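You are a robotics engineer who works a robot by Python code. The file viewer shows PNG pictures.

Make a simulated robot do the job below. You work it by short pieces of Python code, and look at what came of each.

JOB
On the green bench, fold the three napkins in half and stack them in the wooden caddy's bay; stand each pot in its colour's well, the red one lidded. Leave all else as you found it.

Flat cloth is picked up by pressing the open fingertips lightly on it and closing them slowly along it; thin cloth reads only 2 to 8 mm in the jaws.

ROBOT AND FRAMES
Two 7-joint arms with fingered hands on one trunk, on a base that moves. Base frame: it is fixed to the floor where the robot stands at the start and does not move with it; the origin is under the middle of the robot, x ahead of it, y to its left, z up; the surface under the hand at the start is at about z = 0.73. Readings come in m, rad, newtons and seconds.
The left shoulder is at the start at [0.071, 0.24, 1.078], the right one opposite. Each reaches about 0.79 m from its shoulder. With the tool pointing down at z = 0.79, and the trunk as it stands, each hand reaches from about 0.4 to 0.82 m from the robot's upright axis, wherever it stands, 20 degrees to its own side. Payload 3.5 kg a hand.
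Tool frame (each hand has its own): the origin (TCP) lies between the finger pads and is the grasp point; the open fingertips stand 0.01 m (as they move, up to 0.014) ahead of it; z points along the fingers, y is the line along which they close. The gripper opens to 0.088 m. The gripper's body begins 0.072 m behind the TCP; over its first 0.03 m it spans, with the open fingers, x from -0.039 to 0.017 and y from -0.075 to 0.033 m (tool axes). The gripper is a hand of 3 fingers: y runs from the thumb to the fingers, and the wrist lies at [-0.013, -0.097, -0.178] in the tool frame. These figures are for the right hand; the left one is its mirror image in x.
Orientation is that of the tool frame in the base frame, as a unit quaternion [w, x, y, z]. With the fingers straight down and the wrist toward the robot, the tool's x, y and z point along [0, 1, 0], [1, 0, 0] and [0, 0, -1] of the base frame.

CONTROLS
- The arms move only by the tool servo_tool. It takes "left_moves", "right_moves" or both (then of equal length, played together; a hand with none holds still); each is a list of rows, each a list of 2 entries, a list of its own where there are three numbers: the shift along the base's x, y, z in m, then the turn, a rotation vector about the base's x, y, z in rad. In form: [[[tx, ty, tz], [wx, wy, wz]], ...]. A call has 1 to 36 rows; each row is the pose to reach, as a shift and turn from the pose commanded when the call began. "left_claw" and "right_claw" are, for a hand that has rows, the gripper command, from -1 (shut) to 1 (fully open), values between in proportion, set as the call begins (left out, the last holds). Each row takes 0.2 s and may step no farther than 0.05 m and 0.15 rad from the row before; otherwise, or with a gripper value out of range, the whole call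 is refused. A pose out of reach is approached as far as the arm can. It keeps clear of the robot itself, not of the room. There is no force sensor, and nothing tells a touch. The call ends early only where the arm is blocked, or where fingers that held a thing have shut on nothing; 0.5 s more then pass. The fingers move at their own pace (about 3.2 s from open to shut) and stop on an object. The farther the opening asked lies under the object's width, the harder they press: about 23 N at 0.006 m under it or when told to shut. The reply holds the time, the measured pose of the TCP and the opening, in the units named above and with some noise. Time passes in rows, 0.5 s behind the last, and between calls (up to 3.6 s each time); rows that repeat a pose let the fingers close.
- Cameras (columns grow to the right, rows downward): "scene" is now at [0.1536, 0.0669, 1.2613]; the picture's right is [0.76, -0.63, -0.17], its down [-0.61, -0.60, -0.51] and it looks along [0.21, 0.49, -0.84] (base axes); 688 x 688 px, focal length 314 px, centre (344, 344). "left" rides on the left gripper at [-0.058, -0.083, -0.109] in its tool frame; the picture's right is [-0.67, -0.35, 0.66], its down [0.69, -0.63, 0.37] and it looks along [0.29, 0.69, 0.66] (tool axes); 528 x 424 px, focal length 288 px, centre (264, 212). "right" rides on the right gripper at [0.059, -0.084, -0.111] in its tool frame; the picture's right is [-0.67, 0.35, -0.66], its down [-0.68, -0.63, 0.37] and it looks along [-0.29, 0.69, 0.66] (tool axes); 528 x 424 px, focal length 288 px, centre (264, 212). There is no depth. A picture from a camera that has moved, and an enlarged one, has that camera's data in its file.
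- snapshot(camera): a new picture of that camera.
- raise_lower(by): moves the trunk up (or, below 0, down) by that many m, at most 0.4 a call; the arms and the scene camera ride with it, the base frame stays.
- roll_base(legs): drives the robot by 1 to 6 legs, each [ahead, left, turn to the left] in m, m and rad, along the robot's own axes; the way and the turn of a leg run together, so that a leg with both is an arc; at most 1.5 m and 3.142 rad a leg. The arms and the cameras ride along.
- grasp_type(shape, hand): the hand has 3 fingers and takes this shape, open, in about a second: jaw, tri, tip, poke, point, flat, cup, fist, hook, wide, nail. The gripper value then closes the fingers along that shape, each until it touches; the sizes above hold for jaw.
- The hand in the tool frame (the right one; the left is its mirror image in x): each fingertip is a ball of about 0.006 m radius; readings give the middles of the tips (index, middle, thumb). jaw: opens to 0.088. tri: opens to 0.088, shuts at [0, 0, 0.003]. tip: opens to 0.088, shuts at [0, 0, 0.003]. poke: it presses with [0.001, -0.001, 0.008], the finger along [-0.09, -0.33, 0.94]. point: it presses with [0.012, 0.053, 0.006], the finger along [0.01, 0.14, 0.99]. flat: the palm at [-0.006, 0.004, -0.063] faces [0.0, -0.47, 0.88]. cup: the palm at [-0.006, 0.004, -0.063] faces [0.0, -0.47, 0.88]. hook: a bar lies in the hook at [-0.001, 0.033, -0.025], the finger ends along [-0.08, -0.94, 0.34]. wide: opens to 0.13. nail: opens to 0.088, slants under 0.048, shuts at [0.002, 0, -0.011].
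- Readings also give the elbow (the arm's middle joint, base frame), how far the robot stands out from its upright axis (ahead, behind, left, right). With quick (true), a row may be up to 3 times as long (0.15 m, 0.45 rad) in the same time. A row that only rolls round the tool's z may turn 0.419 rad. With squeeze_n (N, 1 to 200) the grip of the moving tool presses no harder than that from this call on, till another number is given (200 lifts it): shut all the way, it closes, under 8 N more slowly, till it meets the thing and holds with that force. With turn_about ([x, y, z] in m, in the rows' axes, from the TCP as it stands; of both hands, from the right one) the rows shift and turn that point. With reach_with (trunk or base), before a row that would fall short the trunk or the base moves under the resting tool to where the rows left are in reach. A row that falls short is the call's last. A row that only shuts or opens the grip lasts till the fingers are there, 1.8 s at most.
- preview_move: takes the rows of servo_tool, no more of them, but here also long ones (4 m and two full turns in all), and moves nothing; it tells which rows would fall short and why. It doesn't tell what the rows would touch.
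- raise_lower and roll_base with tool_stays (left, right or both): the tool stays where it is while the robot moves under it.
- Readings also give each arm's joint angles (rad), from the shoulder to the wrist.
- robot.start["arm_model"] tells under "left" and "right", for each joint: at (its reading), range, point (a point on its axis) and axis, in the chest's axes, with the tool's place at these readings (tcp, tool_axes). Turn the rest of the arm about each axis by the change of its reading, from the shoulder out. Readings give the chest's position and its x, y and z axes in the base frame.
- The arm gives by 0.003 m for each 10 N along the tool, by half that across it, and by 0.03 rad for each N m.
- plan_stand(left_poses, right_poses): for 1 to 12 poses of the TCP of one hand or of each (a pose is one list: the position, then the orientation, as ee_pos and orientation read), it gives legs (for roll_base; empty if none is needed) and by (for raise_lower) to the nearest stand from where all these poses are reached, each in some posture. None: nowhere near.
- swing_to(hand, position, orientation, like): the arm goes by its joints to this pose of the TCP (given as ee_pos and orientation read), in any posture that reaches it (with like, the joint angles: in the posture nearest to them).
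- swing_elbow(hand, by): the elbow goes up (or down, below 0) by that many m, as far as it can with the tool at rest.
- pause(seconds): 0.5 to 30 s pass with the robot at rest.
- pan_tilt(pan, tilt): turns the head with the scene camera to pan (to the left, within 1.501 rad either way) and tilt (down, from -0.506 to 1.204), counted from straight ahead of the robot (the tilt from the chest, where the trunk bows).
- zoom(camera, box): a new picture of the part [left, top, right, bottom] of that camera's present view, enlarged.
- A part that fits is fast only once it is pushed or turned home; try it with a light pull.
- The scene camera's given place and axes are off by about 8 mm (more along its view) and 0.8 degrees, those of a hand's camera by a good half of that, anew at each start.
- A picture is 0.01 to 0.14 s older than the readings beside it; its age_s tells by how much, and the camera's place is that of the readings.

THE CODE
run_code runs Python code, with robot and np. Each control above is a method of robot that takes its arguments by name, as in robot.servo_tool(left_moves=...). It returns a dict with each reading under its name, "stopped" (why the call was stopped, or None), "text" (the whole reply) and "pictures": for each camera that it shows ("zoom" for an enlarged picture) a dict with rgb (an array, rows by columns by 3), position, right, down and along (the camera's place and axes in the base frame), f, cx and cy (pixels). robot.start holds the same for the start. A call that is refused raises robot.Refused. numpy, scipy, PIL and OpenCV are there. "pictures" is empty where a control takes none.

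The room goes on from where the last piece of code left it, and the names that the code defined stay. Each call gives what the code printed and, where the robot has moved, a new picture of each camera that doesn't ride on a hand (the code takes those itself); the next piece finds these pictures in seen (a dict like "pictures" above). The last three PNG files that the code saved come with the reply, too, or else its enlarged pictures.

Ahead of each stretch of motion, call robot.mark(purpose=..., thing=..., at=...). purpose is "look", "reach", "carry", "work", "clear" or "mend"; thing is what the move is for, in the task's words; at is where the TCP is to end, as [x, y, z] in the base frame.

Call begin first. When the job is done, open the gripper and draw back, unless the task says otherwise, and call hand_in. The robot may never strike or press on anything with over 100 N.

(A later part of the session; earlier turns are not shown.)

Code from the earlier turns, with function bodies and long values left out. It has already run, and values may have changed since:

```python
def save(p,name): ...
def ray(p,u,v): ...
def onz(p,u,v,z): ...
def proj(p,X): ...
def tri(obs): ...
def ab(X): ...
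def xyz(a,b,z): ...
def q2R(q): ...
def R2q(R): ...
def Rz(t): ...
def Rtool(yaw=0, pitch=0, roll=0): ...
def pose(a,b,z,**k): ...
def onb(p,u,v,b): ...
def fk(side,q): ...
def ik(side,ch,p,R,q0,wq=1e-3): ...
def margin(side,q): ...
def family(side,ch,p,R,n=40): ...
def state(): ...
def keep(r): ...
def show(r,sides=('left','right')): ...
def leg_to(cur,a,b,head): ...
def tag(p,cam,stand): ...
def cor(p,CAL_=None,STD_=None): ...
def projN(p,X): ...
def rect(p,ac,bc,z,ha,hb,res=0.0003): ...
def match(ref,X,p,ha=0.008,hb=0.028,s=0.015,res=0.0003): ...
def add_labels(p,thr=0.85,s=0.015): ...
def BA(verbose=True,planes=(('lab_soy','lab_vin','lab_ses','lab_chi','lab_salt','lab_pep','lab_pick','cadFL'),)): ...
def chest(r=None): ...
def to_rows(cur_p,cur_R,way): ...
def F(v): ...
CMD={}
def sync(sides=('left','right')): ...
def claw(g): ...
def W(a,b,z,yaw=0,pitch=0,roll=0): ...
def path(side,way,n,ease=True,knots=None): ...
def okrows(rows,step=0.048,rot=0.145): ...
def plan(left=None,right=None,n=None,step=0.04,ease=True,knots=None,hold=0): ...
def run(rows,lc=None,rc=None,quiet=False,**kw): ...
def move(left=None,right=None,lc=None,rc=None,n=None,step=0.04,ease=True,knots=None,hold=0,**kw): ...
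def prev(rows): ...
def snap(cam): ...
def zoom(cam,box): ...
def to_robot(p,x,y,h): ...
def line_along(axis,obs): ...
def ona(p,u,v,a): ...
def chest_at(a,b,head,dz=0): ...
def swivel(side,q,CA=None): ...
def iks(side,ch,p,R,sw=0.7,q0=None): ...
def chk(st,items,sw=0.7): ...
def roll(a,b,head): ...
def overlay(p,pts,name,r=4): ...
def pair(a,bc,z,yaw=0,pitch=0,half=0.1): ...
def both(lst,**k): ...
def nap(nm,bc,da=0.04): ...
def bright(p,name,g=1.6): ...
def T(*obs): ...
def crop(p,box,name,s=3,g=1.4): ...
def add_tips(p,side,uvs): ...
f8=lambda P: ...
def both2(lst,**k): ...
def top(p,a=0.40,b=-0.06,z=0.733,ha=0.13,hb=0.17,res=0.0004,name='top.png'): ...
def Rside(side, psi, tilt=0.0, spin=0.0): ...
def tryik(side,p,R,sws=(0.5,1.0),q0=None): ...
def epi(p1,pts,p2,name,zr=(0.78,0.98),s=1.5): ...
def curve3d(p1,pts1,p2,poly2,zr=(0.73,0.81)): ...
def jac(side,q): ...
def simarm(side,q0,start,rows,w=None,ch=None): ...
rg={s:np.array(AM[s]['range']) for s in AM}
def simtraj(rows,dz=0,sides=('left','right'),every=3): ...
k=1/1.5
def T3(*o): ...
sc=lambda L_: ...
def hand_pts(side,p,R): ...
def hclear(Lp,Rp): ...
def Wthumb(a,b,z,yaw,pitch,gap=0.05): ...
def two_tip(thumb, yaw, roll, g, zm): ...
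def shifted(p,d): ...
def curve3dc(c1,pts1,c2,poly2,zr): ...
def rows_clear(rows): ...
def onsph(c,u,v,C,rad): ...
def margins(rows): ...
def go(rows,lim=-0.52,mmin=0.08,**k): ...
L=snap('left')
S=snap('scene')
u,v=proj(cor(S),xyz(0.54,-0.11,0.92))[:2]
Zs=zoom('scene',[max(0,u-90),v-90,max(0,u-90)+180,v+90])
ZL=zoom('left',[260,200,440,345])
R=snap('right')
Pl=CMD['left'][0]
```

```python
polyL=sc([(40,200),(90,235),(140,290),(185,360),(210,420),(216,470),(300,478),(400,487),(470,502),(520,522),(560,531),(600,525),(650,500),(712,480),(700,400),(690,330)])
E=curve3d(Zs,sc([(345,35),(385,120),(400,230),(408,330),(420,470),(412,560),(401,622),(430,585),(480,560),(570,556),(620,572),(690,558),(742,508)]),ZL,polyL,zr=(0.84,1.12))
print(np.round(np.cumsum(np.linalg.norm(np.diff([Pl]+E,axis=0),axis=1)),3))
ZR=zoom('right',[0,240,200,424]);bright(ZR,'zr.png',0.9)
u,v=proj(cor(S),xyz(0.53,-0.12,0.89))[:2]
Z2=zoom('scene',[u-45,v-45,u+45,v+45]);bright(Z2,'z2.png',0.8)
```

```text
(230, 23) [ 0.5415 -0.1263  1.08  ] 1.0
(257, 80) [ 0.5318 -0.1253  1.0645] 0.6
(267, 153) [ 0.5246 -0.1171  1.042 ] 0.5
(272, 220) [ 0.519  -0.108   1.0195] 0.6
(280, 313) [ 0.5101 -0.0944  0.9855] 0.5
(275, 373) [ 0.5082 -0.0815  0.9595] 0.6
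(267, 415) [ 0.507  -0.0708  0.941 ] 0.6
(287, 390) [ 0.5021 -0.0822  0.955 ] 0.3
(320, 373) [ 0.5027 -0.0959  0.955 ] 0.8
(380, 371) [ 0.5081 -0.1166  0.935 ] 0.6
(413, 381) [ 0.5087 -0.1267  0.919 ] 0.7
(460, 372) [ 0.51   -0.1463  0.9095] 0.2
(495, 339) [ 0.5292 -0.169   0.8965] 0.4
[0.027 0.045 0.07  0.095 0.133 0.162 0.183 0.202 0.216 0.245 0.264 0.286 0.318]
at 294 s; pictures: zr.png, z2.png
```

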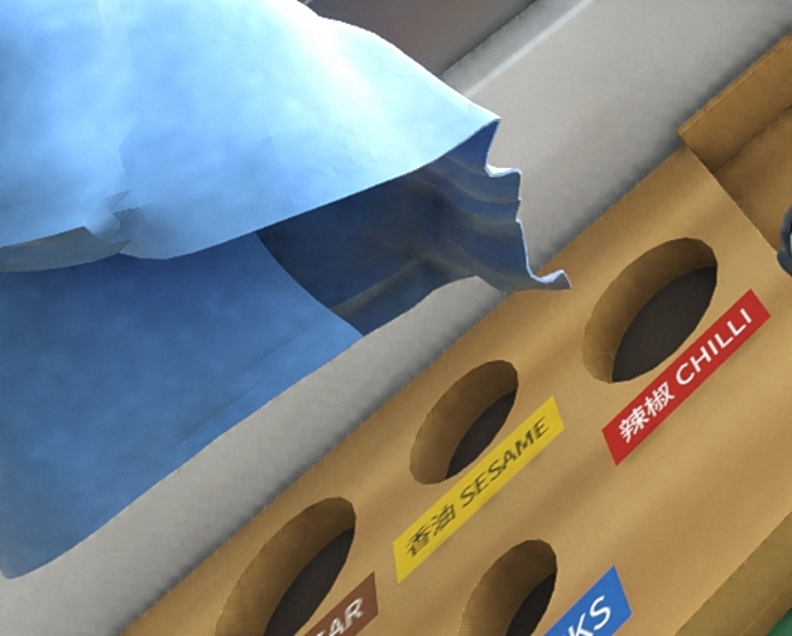

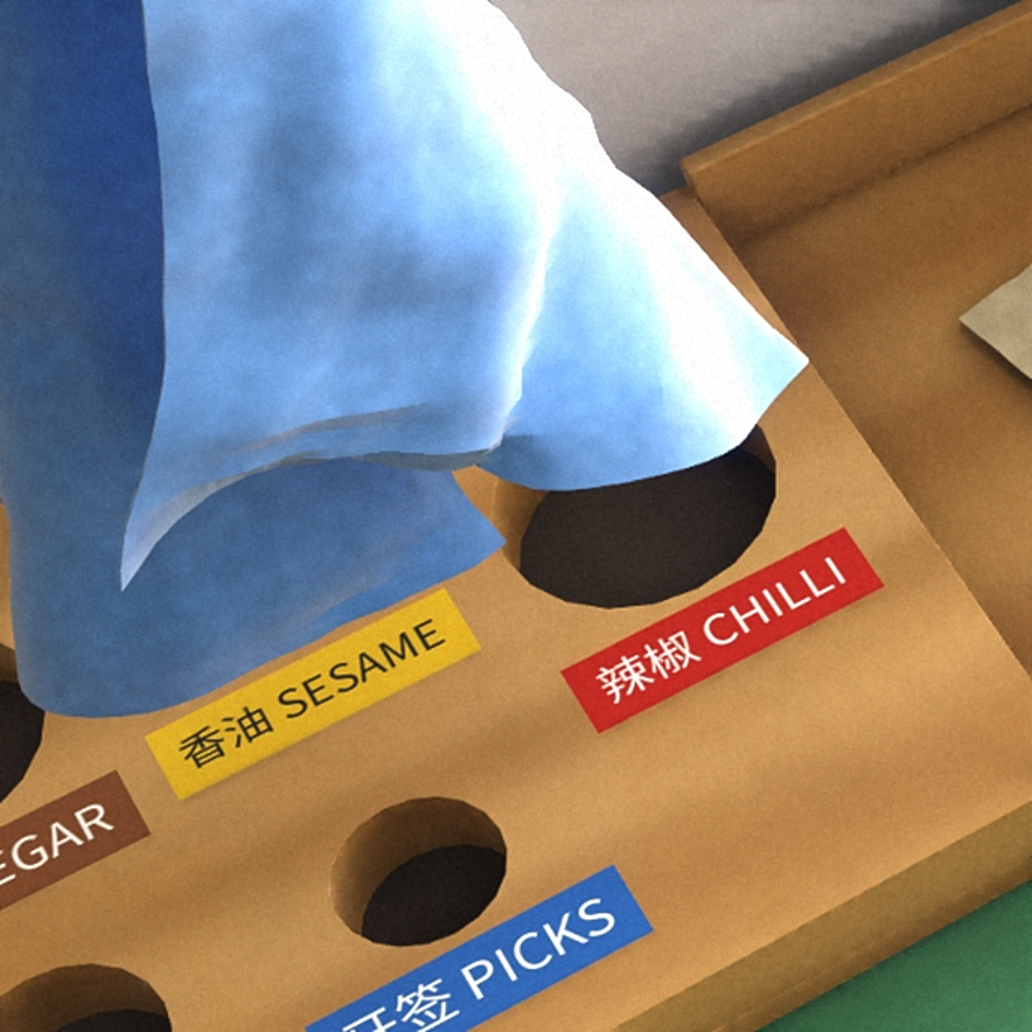

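```python
for b in (-0.17,-0.2):
  for yaw,pit in ((1.03,-0.25),(1.03,-0.4),(0.95,-0.25)):
    rows=plan(left=[W(0.57,b,1.09,yaw,pit)],n=6);m,e,o=margins(rows)['left'];print(b,yaw,pit,round(m,2),np.round(o[-1][0],2))
for psi in (0.5,0.3,0.1):
  for tilt in (0.3,0.6):
    rows=plan(right=[(xyz(0.53,-0.16,0.935),Rside('right',psi,tilt))],n=6);m,e,o=margins(rows)['right'];print(psi,tilt,round(m,2),np.round(o[-1][0],2),np.round(o[-1][1],3))
```

```text
-0.17 1.03 -0.25 0.1 [ 2.32  0.42 -2.08  1.13  2.76 -1.84  2.8 ]
-0.17 1.03 -0.4 0.1 [ 2.28  0.51 -2.03  1.18  2.76 -1.75  2.75]
-0.17 0.95 -0.25 0.15 [ 2.31  0.44 -2.06  1.16  2.71 -1.81  2.74]
-0.2 1.03 -0.25 0.04 [ 2.29  0.3  -2.07  0.96  2.82 -1.92  2.8 ]
-0.2 1.03 -0.4 0.05 [ 2.26  0.4  -2.02  1.02  2.81 -1.81  2.75]
-0.2 0.95 -0.25 0.1 [ 2.28  0.33 -2.05  0.99  2.76 -1.88  2.73]
0.5 0.3 0.32 [ 0.26 -0.09 -0.59  1.93 -0.39 -1.06  2.27] [ 0.082 -0.252  0.863]
0.5 0.6 0.23 [ 0.36 -0.17 -0.55  1.95 -0.15 -1.49  2.09] [ 0.116 -0.233  0.876]
0.3 0.3 0.14 [ 0.2  -0.26 -0.6   1.85 -0.7  -1.12  2.41] [ 0.078 -0.199  0.872]
0.3 0.6 0.06 [ 0.32 -0.34 -0.55  1.86 -0.44 -1.5   2.2 ] [ 0.111 -0.184  0.887]
0.1 0.3 -0.01 [ 0.18 -0.41 -0.59  1.72 -0.98 -1.21  2.61] [ 0.082 -0.157  0.889]
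0.1 0.6 -0.09 [ 0.3  -0.49 -0.53  1.74 -0.7  -1.53  2.37] [ 0.112 -0.144  0.905]
at 294 s; pictures: none, as the robot has not moved
```

```python
robot.mark(purpose='reach',thing='blue napkin corner',at=F(xyz(0.52,-0.135,0.935)))
r=keep(robot.swing_elbow(hand='right',by=0.08));show(r,('right',))
rows=plan(left=[W(0.57,-0.17,1.09,1.03,-0.25)],right=[(xyz(0.47,-0.16,0.935),Rside('right',0.4,0.3))],n=7)
print(rows_clear(rows)[::3]);simtraj(rows,0,('right',),3)
M=margins(rows)
if min(q[1] for q,e in M['right'][2])>0.2:
    r=go(rows)
    S=snap('scene');u,v=proj(cor(S),xyz(0.53,-0.14,0.93))[:2]
    Z2=zoom('scene',[u-50,v-50,u+50,v+50]);bright(Z2,'z2.png',0.9)
    R=snap('right'); bright(R,'r.png',1.0)
```

```text
right ab [ 0.4504 -0.225   0.8892] yaw,pitch,roll [-1.021 -0.003  1.272] gap 0.033 elbow [ 0.051 -0.438  0.904] q [0.335, 0.592, -0.923, 2.161, -0.321, -1.239, 2.941]
t 294.7 base [ 0.0417 -0.0323] -0.308 chest [ 0.0485 -0.0366  1.1612] [0.9896, 0.0648, -0.1281] out [0.57, 0.26, 0.31, 0.46]
[(0.226, 0.25), (0.184, 0.208), (0.16, 0.185)]
right 0 [ 0.452 -0.219  0.894] [ 0.34  0.56 -0.92  2.16 -0.31 -1.28  2.92] [ 0.055 -0.432  0.898] m 0.08
right 3 [ 0.462 -0.187  0.917] [ 0.36  0.37 -0.93  2.15 -0.3  -1.46  2.87] [ 0.076 -0.383  0.879] m 0.13
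right 6 [ 0.47  -0.16   0.935] [ 0.38  0.22 -0.94  2.1  -0.33 -1.59  2.85] [ 0.094 -0.34   0.871] m 0.15
{'left': ('margin 0.10', 'elbow b min 0.042', [2.32, 0.42, -2.08, 1.13, 2.76, -1.84, 2.81]), 'right': ('margin 0.08', 'elbow b min -0.432', [0.38, 0.22, -0.94, 2.1, -0.33, -1.59, 2.85])}
NOT RUN joint margin
at 295 s; pictures: scene, z2.png, r.png
```

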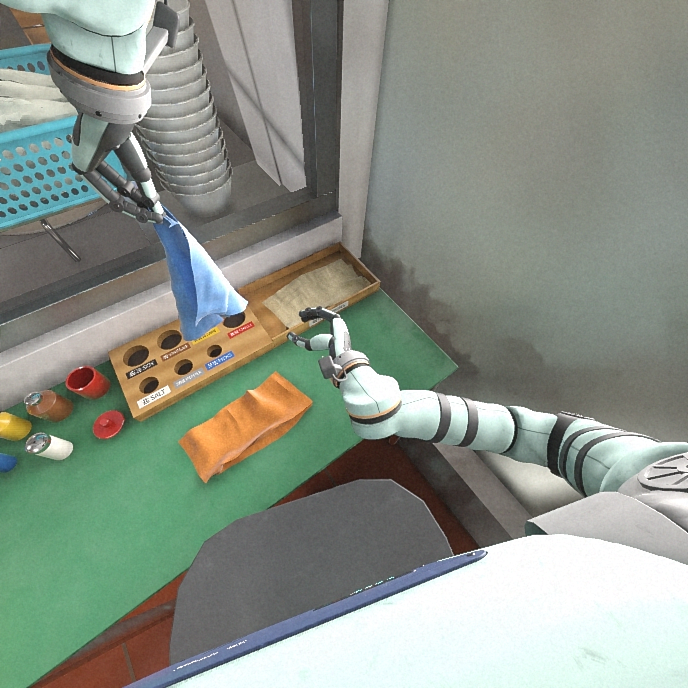

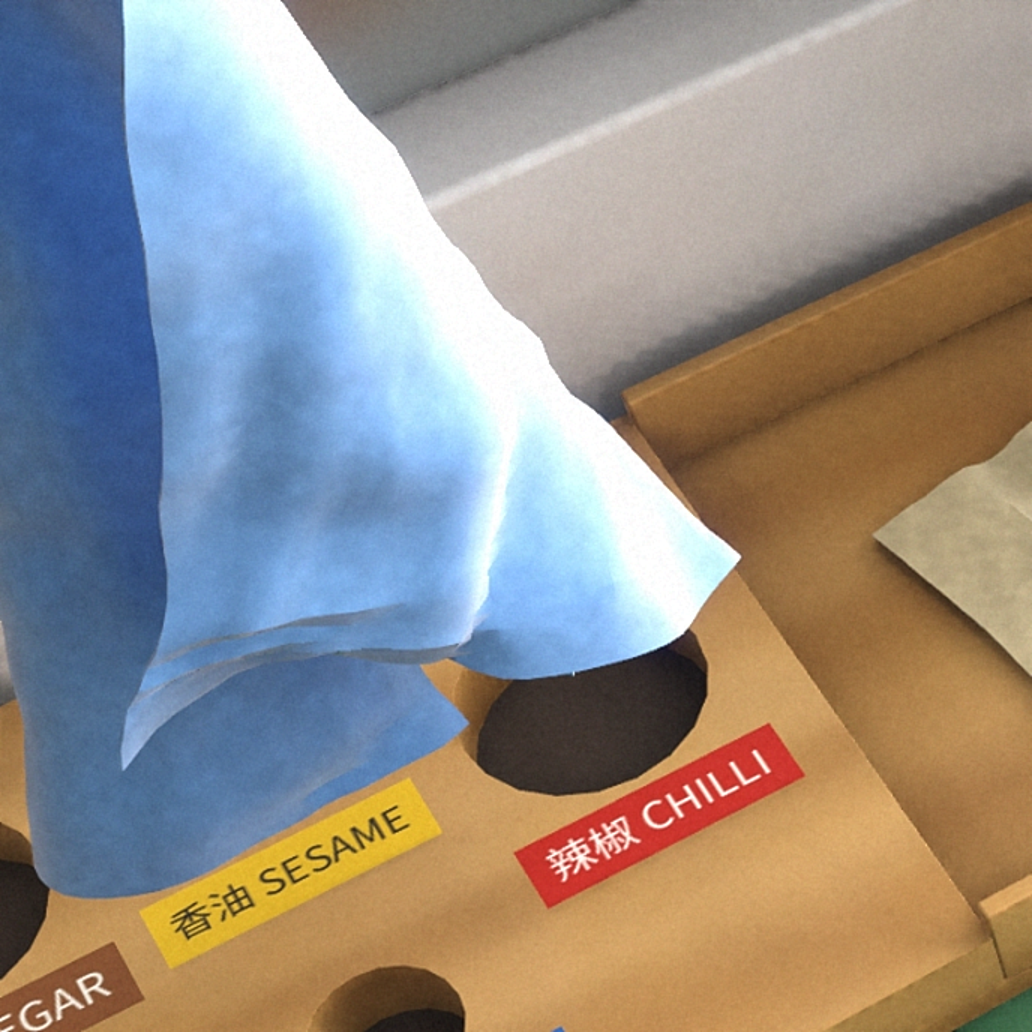

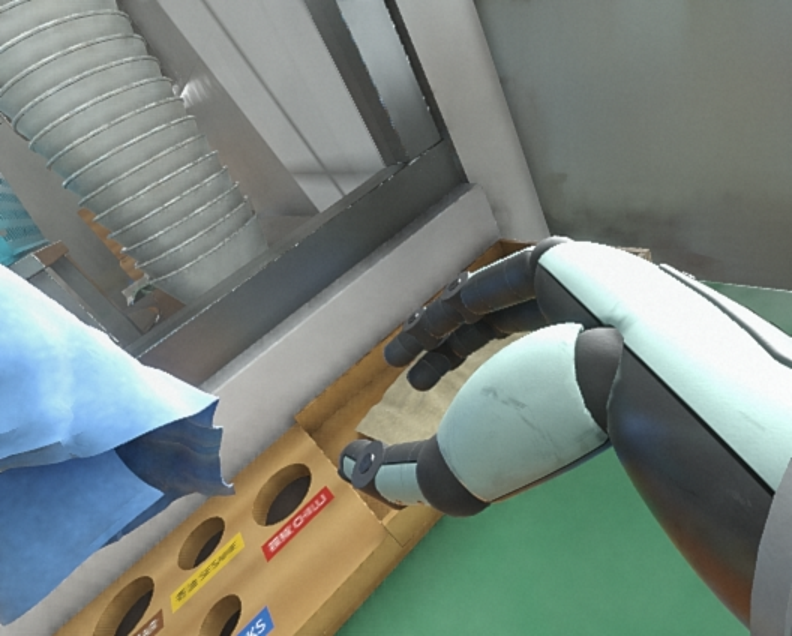

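```python
r=go(rows,mmin=0.05)
if r:
    S=snap('scene');u,v=proj(cor(S),xyz(0.53,-0.14,0.93))[:2]
    Z2=zoom('scene',[u-50,v-50,u+50,v+50]);bright(Z2,'z2.png',0.9)
    R=snap('right'); bright(R,'r.png',1.0)
```

```text
{'left': ('margin 0.10', 'elbow b min 0.042', [2.32, 0.42, -2.08, 1.13, 2.76, -1.84, 2.81]), 'right': ('margin 0.08', 'elbow b min -0.432', [0.38, 0.22, -0.94, 2.1, -0.33, -1.59, 2.85])}
left rows 7 err mm [ 0.2  1.3 -0.7] tips [[-0.0053, 0.0026, 0.0031], [0.01, -0.0044, 0.0023], [-0.0013, -0.0013, 0.0027]]
right rows 7 err mm [-0.3  0.4 -0.1] tips [[0.0052, 0.022, 0.003], [-0.0091, 0.0223, 0.0026], [-0.0002, -0.0232, 0.0022]]
left ab [ 0.5702 -0.1687  1.0893] yaw,pitch,roll [ 1.029 -0.25   0.003] gap 0.0 elbow [0.398 0.044 1.346] q [2.316, 0.415, -2.082, 1.131, 2.763, -1.843, 2.803]
right ab [ 0.4697 -0.1596  0.9349] yaw,pitch,roll [-1.172  0.     1.267] gap 0.033 elbow [ 0.065 -0.301  0.86 ] q [0.257, 0.108, -0.845, 2.101, -0.438, -1.424, 2.663]
t 297.4 base [ 0.0417 -0.0323] -0.308 chest [ 0.0482 -0.036   1.1614] [0.9897, 0.0648, -0.1276] out [0.61, 0.26, 0.3, 0.32]
left joints allow a turn about the tool's z of : [3.665, -0.175]
right joints allow a turn about the tool's z of : [0.349, -3.316]
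at 298 s; pictures: scene, z2.png, r.png
```

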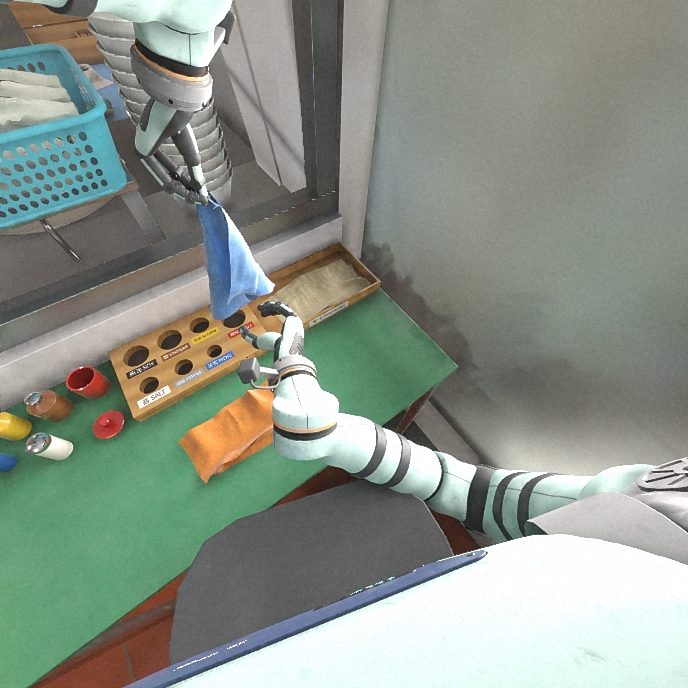

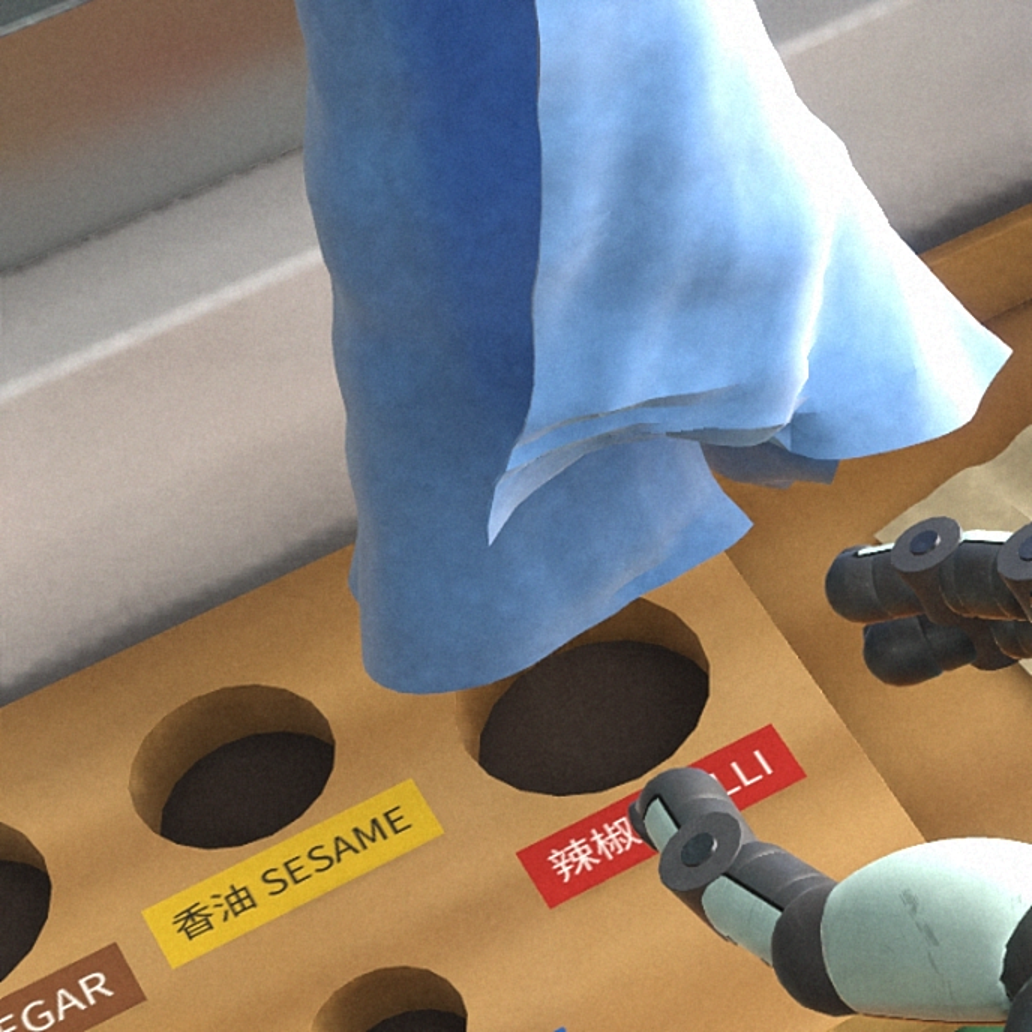

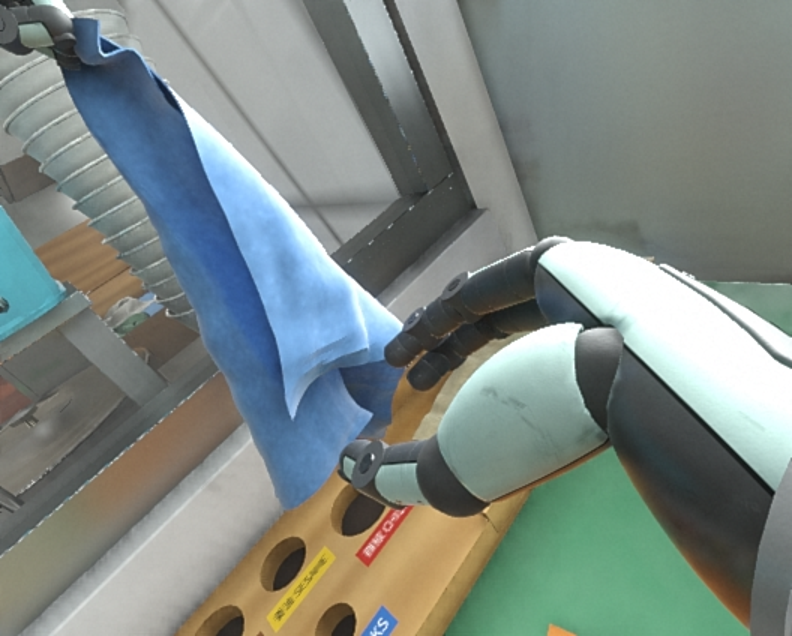

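```python
S=snap('scene');u,v=proj(cor(S),xyz(0.53,-0.14,0.93))[:2]
Z2=zoom('scene',[u-50,v-50,u+50,v+50]);bright(Z2,'z2.png',0.9)
ZR=zoom('right',[130,170,300,306]); bright(ZR,'zr.png',1.0)
```

```text
at 300 s; pictures: z2.png, zr.png
```

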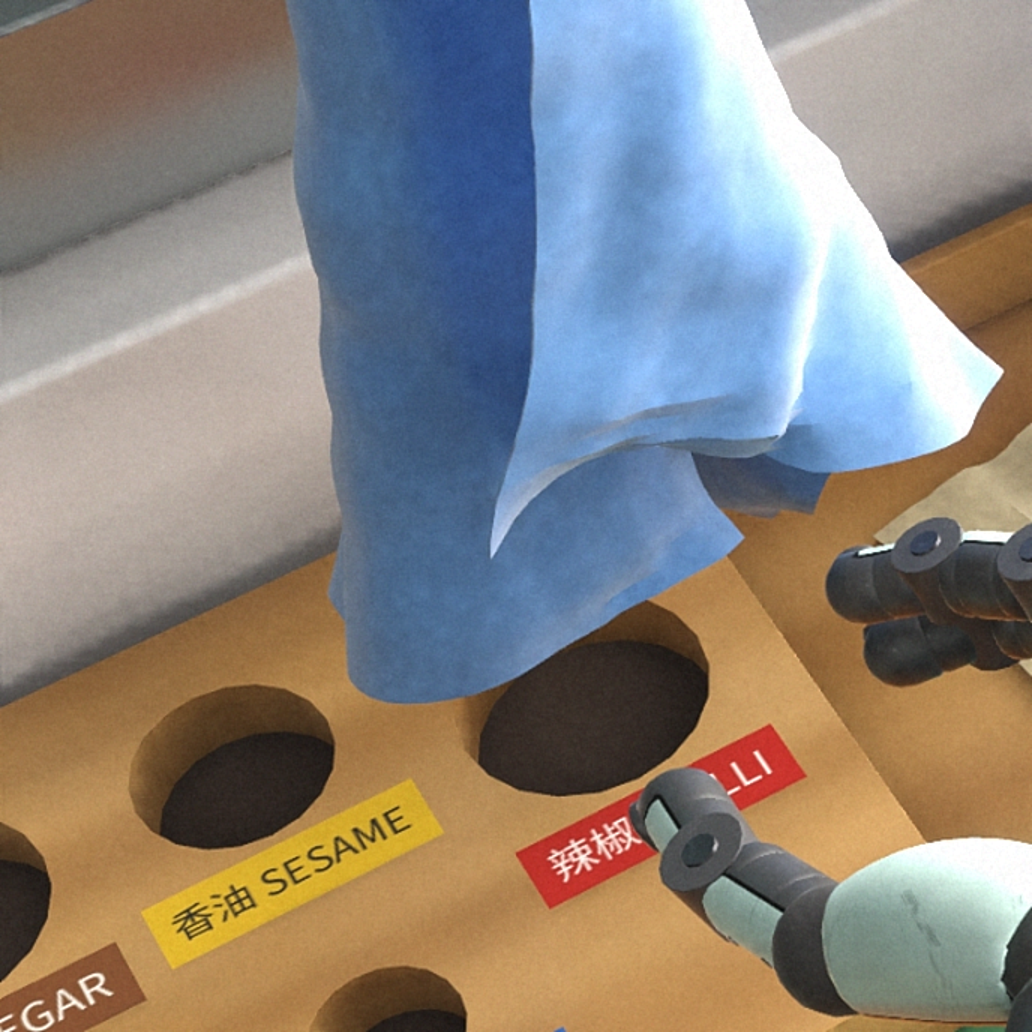

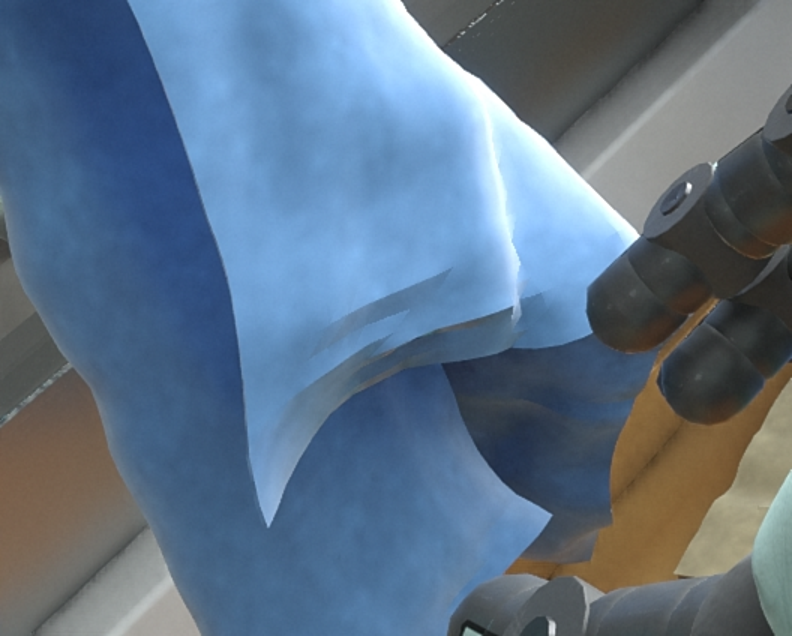

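```python
X=T3((Z2,492,557),(ZR,269,527));print(np.linalg.norm(X-CMD['left'][0]))
print('side');E1=curve3d(Z2,sc([(497,510),(510,455),(522,400),(532,320),(535,220),(532,100)]),ZR,sc([(269,527),(255,490),(247,450),(243,380),(230,290),(205,215),(175,125),(135,10)]),zr=(0.86,1.06))
print('lower');E2=curve3d(Z2,sc([(505,530),(525,500),(560,474),(610,452),(680,450),(750,455)]),ZR,sc([(269,527),(290,480),(320,425),(350,397),(400,372),(450,362),(512,348)]),zr=(0.85,0.98))
```

```text
[ 0.5325 -0.1339  0.9227] 0.1
0.17524470556996405
side
(331, 340) [ 0.5318 -0.1375  0.933 ] 0.1
(340, 303) [ 0.5346 -0.1431  0.94  ] 0.6
(348, 267) [ 0.537  -0.1484  0.9475] 0.5
(355, 213) [ 0.5382 -0.1546  0.961 ] 0.2
(357, 147) [ 0.5392 -0.1607  0.9785] 0.4
(355, 67) [ 0.5509 -0.1686  0.989 ] 2.3
lower
(337, 353) [ 0.5375 -0.1379  0.9215] 0.5
(350, 333) [ 0.542  -0.1432  0.921 ] 0.5
(373, 316) [ 0.5408 -0.1498  0.9245] 0.3
(407, 301) [ 0.542  -0.1587  0.923 ] 0.4
(453, 300) [ 0.5393 -0.1691  0.9195] 0.4
(500, 303) [ 0.5373 -0.1793  0.9135] 0.4
at 300 s; pictures: none, as the robot has not moved
```

```python
res=[]
for a,b in ((0.57,-0.17),(0.57,-0.12),(0.60,-0.15)):
    for yaw in (0.0,0.3,0.6,0.9):
      for pit in (0.5,0.8,1.1,1.35):
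        rows=plan(left=[W(a,b,1.09,yaw,pit)],ease=False,step=0.048)
        m,e,o=margins(rows)['left'];res.append((round(yaw+1.84*pit,2),round(m,2),a,b,yaw,pit,np.round(o[-1][0],2),np.round(o[-1][1],2)))
for x in sorted([x for x in res if x[1]>0.0],key=lambda x:-x[0])[:14]: print(x)
```

```text
(1.82, np.float64(0.02), 0.57, -0.17, 0.9, 0.5, array([ 2.38, -0.  , -2.34,  1.03,  2.69, -2.17,  2.98]), array([ 0.33, -0.06,  1.31]))
(1.82, np.float64(0.08), 0.6, -0.15, 0.9, 0.5, array([ 2.34,  0.06, -2.35,  1.03,  2.59, -2.12,  2.92]), array([ 0.35, -0.04,  1.31]))
(1.52, np.float64(0.12), 0.57, -0.17, 0.6, 0.5, array([ 2.46,  0.15, -2.23,  1.38,  2.3 , -1.88,  2.88]), array([ 0.34, -0.02,  1.35]))
(1.52, np.float64(0.05), 0.57, -0.12, 0.6, 0.5, array([ 2.51,  0.29, -2.26,  1.61,  2.22, -1.82,  2.95]), array([0.35, 0.01, 1.38]))
(1.52, np.float64(0.17), 0.6, -0.15, 0.6, 0.5, array([ 2.42,  0.22, -2.26,  1.38,  2.21, -1.84,  2.83]), array([ 0.36, -0.01,  1.35]))
(1.22, np.float64(0.19), 0.57, -0.17, 0.3, 0.5, array([ 2.49,  0.31, -2.17,  1.66,  1.93, -1.67,  2.82]), array([0.35, 0.01, 1.38]))
(1.22, np.float64(0.11), 0.57, -0.12, 0.3, 0.5, array([ 2.51,  0.44, -2.21,  1.86,  1.86, -1.66,  2.89]), array([0.36, 0.05, 1.39]))
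(1.22, np.float64(0.2), 0.6, -0.15, 0.3, 0.5, array([ 2.44,  0.39, -2.2 ,  1.66,  1.85, -1.64,  2.77]), array([0.37, 0.03, 1.37]))
(0.92, np.float64(0.22), 0.57, -0.17, 0.0, 0.5, array([ 2.46,  0.49, -2.13,  1.87,  1.56, -1.52,  2.73]), array([0.38, 0.06, 1.39]))
(0.92, np.float64(0.21), 0.57, -0.12, 0.0, 0.5, array([ 2.47,  0.63, -2.17,  2.05,  1.47, -1.54,  2.79]), array([0.38, 0.1 , 1.39]))
(0.92, np.float64(0.23), 0.6, -0.15, 0.0, 0.5, array([ 2.41,  0.57, -2.15,  1.86,  1.47, -1.48,  2.67]), array([0.39, 0.09, 1.38]))
at 300 s; pictures: none, as the robot has not moved
```

```python
ch=chest();q0=np.array(state()['left_joint angles']);qd=[1.1,0.0,-0.7,1.7,0.4,-2.3,1.9]
for (a,b,yaw,pit) in [(0.56,-0.17,0.0,1.15),(0.56,-0.17,0.2,1.1),(0.56,-0.17,-0.2,1.3),(0.58,-0.15,0.3,1.0)]:
    for sw in (0.3,0.7,1.1):
        q,e,pts=iks('left',ch,xyz(a,b,1.09),Rtool(yaw,pit),sw,qd)
        print((a,b,yaw,pit),sw,np.round(q,2),round(e,4),'m',round(np.minimum(q-rg['left'][:,0],rg['left'][:,1]-q).min(),2),'elbow',np.round(ab(pts[3]),2))
print(swivel('left',q0))
```

```text
(0.56, -0.17, 0.0, 1.15) 0.3 [ 0.67 -0.06 -0.65  1.88 -0.79 -1.52  1.34] 0.0 m 0.34 elbow [0.3  0.07 0.91]
(0.56, -0.17, 0.0, 1.15) 0.7 [ 0.89  0.17 -0.86  1.89 -0.41 -1.93  1.67] 0.0 m 0.58 elbow [0.37 0.1  0.95]
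(0.56, -0.17, 0.0, 1.15) 1.1 [ 1.14  0.36 -1.1   1.9   0.09 -2.35  2.13] 0.0 m 0.51 elbow [0.43 0.12 1.02]
(0.56, -0.17, 0.2, 1.1) 0.3 [ 0.77 -0.15 -0.65  1.73 -0.79 -1.79  1.47] 0.0 m 0.25 elbow [0.31 0.04 0.93]
(0.56, -0.17, 0.2, 1.1) 0.7 [ 0.97  0.08 -0.86  1.74 -0.3  -2.23  1.81] 0.0 m 0.48 elbow [0.37 0.06 0.97]
(0.56, -0.17, 0.2, 1.1) 1.1 [ 1.21  0.25 -1.1   1.75  0.44 -2.78  2.44] 0.0 m 0.09 elbow [0.43 0.08 1.03]
(0.56, -0.17, -0.2, 1.3) 0.3 [ 0.56  0.04 -0.64  1.96 -0.93 -1.14  1.33] 0.0 m 0.44 elbow [0.29 0.11 0.89]
(0.56, -0.17, -0.2, 1.3) 0.7 [ 0.77  0.28 -0.85  1.97 -0.65 -1.53  1.62] 0.0 m 0.55 elbow [0.37 0.15 0.93]
(0.56, -0.17, -0.2, 1.3) 1.1 [ 1.03  0.47 -1.11  1.98 -0.3  -1.93  1.98] 0.0 m 0.54 elbow [0.43 0.16 1.  ]
(0.58, -0.15, 0.3, 1.0) 0.3 [ 0.84 -0.15 -0.57  1.69 -0.66 -1.93  1.5 ] 0.0 m 0.26 elbow [0.32 0.03 0.94]
(0.58, -0.15, 0.3, 1.0) 0.7 [ 1.02  0.09 -0.79  1.7  -0.12 -2.38  1.9 ] 0.0 m 0.48 elbow [0.38 0.06 0.98]
(0.58, -0.15, 0.3, 1.0) 1.1 [ 1.2   0.24 -0.99  1.71  0.55 -2.86  2.47] 0.0001 m 0.0 elbow [0.43 0.08 1.03]
2.52242213389976
at 300 s; pictures: none, as the robot has not moved
```

```python
rows=plan(left=[W(0.60,-0.155,1.09,0.87,0.5)],n=8)
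r=go(rows,mmin=0.06)
if r:
    S=snap('scene');u,v=proj(cor(S),xyz(0.56,-0.16,0.93))[:2]
    Z2=zoom('scene',[u-60,v-60,u+60,v+60]);bright(Z2,'z2.png',0.9)
    R=snap('right'); bright(R,'r.png',1.0)
```

```text
{'left': ('margin 0.10', 'elbow b min -0.042', [2.35, 0.06, -2.34, 1.04, 2.56, -2.1, 2.91])}
NOT RUN left hand would fall short: row 8 (row 8: the arm would meet the robot's body; short by 0.005 m and 0.105 rad; the last pose is in reach with the trunk moved by -0.1 m; with reach_with the robot looks for a place from which the rows are in reach)
left fingertips at the last pose, as now bent (base frame): [[0.621, 0.079, 1.088], [0.606, 0.077, 1.086], [0.616, 0.075, 1.086]]
at 300 s; pictures: scene
```

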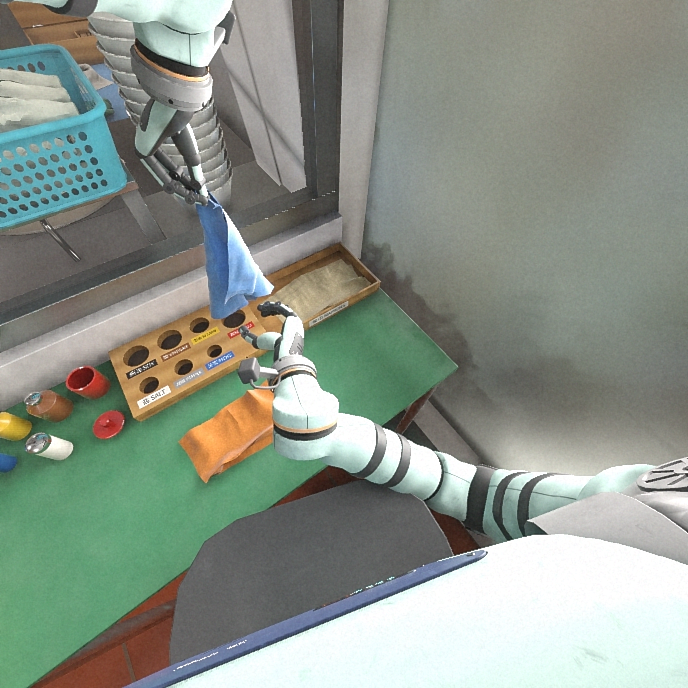

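```python
res=[]
for a,b in ((0.60,-0.14),(0.62,-0.13),(0.62,-0.10),(0.63,-0.11)):
    for yaw in (0.6,0.7,0.8,0.9):
      for pit in (0.4,0.5,0.6):
        rows=plan(left=[W(a,b,1.085,yaw,pit)],n=8)
        m,e,o=margins(rows)['left'];q2=min(q[1] for q,_ in o)
        if m>0.07 and q2>0.19: res.append((round(yaw+1.84*pit,2),round(m,2),round(q2,2),a,b,yaw,pit))
res.sort(key=lambda x:-x[0]);print(res[:6])
_,_,_,a,b,yaw,pit=res[0]
rows=plan(left=[W(a,b,1.085,yaw,pit)],n=8)
r=go(rows,mmin=0.06)
if r:
    S=snap('scene');u,v=proj(cor(S),xyz(0.58,-0.13,0.93))[:2]
    Z2=zoom('scene',[u-60,v-60,u+60,v+60]);bright(Z2,'z2.png',0.9)
    R=snap('right'); bright(R,'r.png',1.0)
```

```text
[(1.82, np.float64(0.07), np.float64(0.21), 0.62, -0.1, 0.9, 0.5), (1.8, np.float64(0.1), np.float64(0.22), 0.63, -0.11, 0.7, 0.6), (1.72, np.float64(0.1), np.float64(0.26), 0.62, -0.1, 0.8, 0.5), (1.72, np.float64(0.12), np.float64(0.23), 0.63, -0.11, 0.8, 0.5), (1.7, np.float64(0.12), np.float64(0.21), 0.62, -0.13, 0.6, 0.6), (1.7, np.float64(0.07), np.float64(0.29), 0.62, -0.1, 0.6, 0.6)]
{'left': ('margin 0.07', 'elbow b min -0.008', [2.36, 0.21, -2.37, 1.24, 2.46, -2.01, 2.93])}
left rows 8 err mm [-0.2  0.8  0.2] tips [[-0.0053, 0.0026, 0.0031], [0.01, -0.0044, 0.0023], [0.0003, -0.0019, 0.0029]]
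left ab [ 0.6198 -0.0992  1.0852] yaw,pitch,roll [0.897 0.502 0.002] gap 0.0 elbow [ 0.371 -0.006  1.334] q [2.363, 0.209, -2.368, 1.241, 2.457, -2.002, 2.929]
t 302.4 base [ 0.0417 -0.0323] -0.308 chest [ 0.0481 -0.0364  1.1614] [0.9897, 0.0649, -0.1276] out [0.59, 0.26, 0.31, 0.32]
left joints allow a turn about the tool's z of : [3.491, 0.0]
at 303 s; pictures: scene, z2.png, r.png
```

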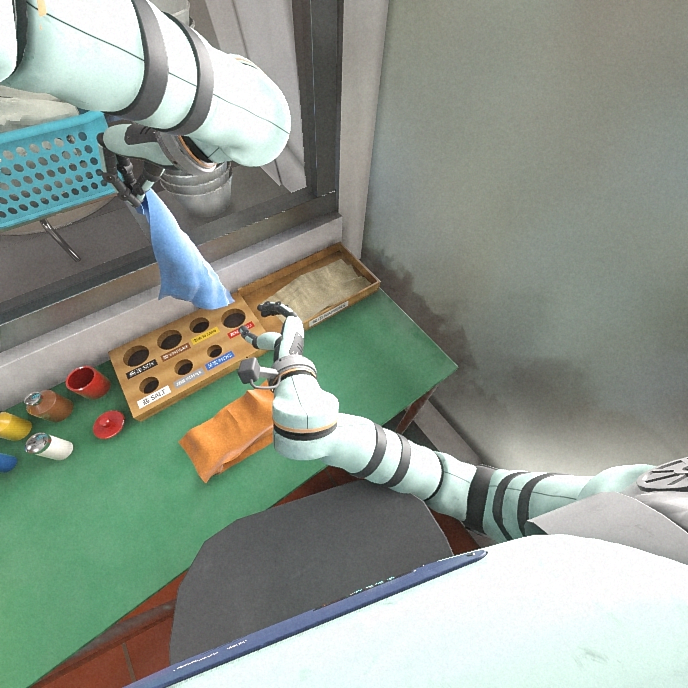

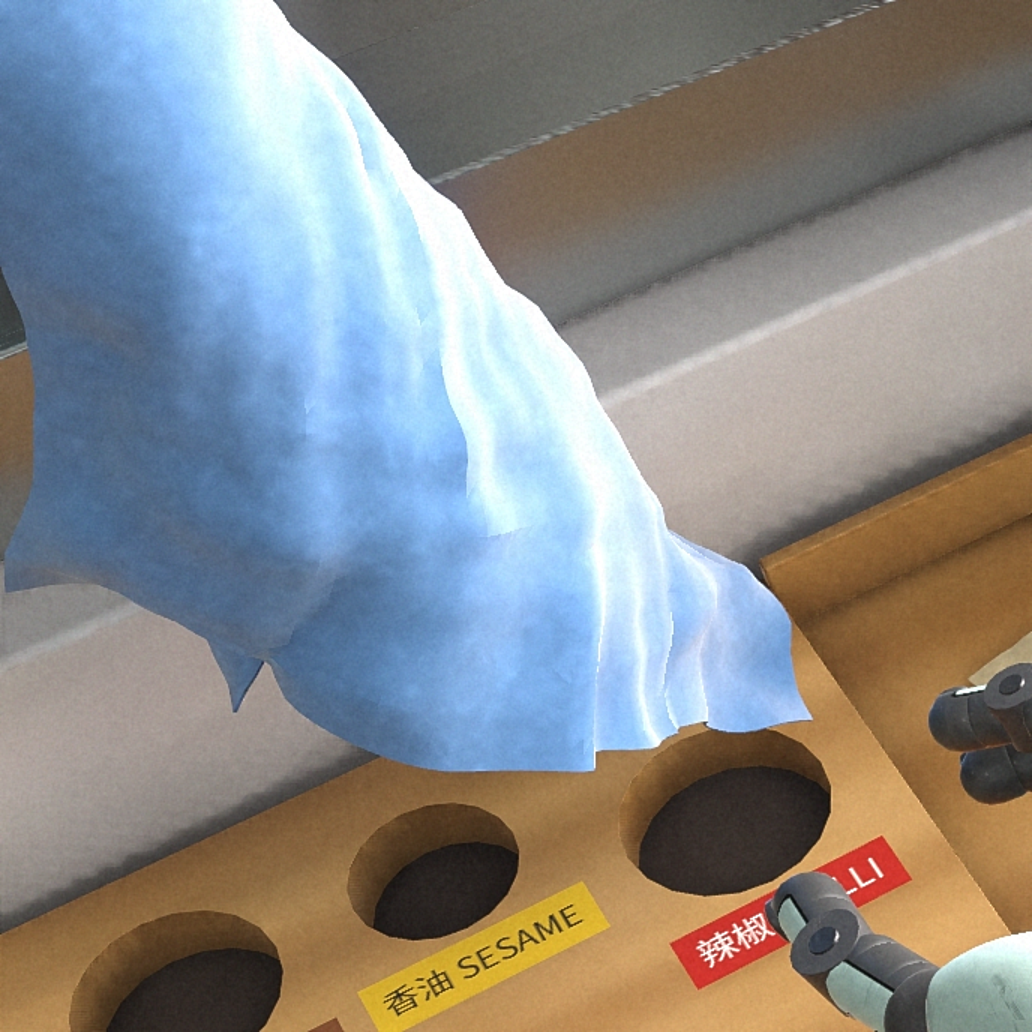

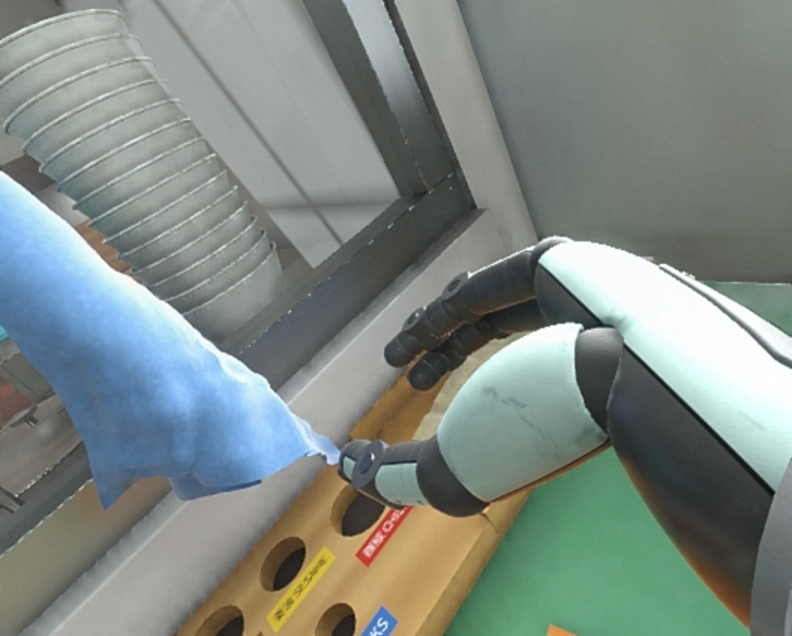

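```python
res=[]
for a,b,z in ((0.56,-0.18,1.03),(0.56,-0.22,1.03),(0.58,-0.15,1.03),(0.54,-0.25,1.03)):
    for yaw in (0.9,1.0,1.1,1.2,1.3):
      for pit in (-0.3,-0.55):
        rows=plan(left=[W(a,b,z,yaw,pit)],n=10)
        m,e,o=margins(rows)['left'];q2=min(q[1] for q,_ in o)
        mend=np.minimum(o[-1][0]-rg['left'][:,0],rg['left'][:,1]-o[-1][0]).min()
        if mend>0.07 and q2>0.19: res.append((round(yaw-0.87*pit,2),round(mend,2),a,b,yaw,pit,np.round(o[-1][0],2)))
res.sort(key=lambda x:-x[0])
for x in res[:8]: print(x)
ch=chest();q0=np.array(state()['right_joint angles'])
for (a,b) in ((0.51,-0.15),(0.51,-0.2)):
  for psi in (0.1,-0.2):
    for tilt in (0.5,0.9):
        out=[]
        for sw in (0.3,0.5,0.7,1.0,1.3):
            q,e,pts=iks('right',ch,xyz(a,b,0.87),Rside('right',psi,tilt),sw,q0)
            m=np.minimum(q-rg['right'][:,0],rg['right'][:,1]-q).min()
            if e<1e-3 and m>0.06 and q[1]>0.08: out.append((sw,round(q[1],2),round(m,2),round(ab(pts[3])[1],2)))
        print((a,b),psi,tilt,out)
print(swivel('right',q0))
```

```text
(1.78, np.float64(0.12), 0.58, -0.15, 1.3, -0.55, array([ 2.19,  0.61, -2.06,  1.32,  2.68, -1.49,  2.89]))
(1.68, np.float64(0.15), 0.56, -0.18, 1.2, -0.55, array([ 2.19,  0.55, -2.02,  1.29,  2.68, -1.5 ,  2.85]))
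(1.68, np.float64(0.11), 0.56, -0.22, 1.2, -0.55, array([ 2.16,  0.41, -2.  ,  1.1 ,  2.75, -1.57,  2.85]))
(1.68, np.float64(0.2), 0.58, -0.15, 1.2, -0.55, array([ 2.17,  0.62, -2.03,  1.32,  2.65, -1.5 ,  2.8 ]))
(1.68, np.float64(0.07), 0.54, -0.25, 1.2, -0.55, array([ 2.18,  0.32, -1.99,  1.04,  2.79, -1.59,  2.89]))
(1.58, np.float64(0.21), 0.56, -0.18, 1.1, -0.55, array([ 2.17,  0.56, -1.99,  1.29,  2.65, -1.52,  2.77]))
(1.58, np.float64(0.15), 0.56, -0.22, 1.1, -0.55, array([ 2.15,  0.42, -1.97,  1.1 ,  2.72, -1.58,  2.77]))
(1.58, np.float64(0.24), 0.58, -0.15, 1.1, -0.55, array([ 2.15,  0.63, -2.  ,  1.31,  2.63, -1.52,  2.72]))
(0.51, -0.15) 0.1 0.5 []
(0.51, -0.15) 0.1 0.9 []
(0.51, -0.15) -0.2 0.5 []
(0.51, -0.15) -0.2 0.9 []
(0.51, -0.2) 0.1 0.5 []
(0.51, -0.2) 0.1 0.9 []
(0.51, -0.2) -0.2 0.5 []
(0.51, -0.2) -0.2 0.9 []
0.18818143984008218
at 303 s; pictures: none, as the robot has not moved
```

```python
S=snap('scene');bright(S,'s.png',1.2)
Rr=snap('right');bright(Rr,'r.png',1.4)
Ll=snap('left');bright(Ll,'l.png',1.4)
show(state())
```

```text
left ab [ 0.6198 -0.0992  1.0852] yaw,pitch,roll [0.897 0.502 0.002] gap 0.0 elbow [ 0.371 -0.006  1.334] q [2.363, 0.209, -2.368, 1.241, 2.457, -2.002, 2.929]
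right ab [ 0.4697 -0.1601  0.9347] yaw,pitch,roll [-1.172  0.     1.267] gap 0.033 elbow [ 0.065 -0.301  0.86 ] q [0.257, 0.11, -0.845, 2.101, -0.438, -1.422, 2.665]
t 302.4 base [ 0.0417 -0.0323] -0.308 chest [ 0.0481 -0.0364  1.1614] [0.9897, 0.0649, -0.1276] out [0.59, 0.26, 0.31, 0.32]
at 308 s; pictures: s.png, r.png, l.png
```

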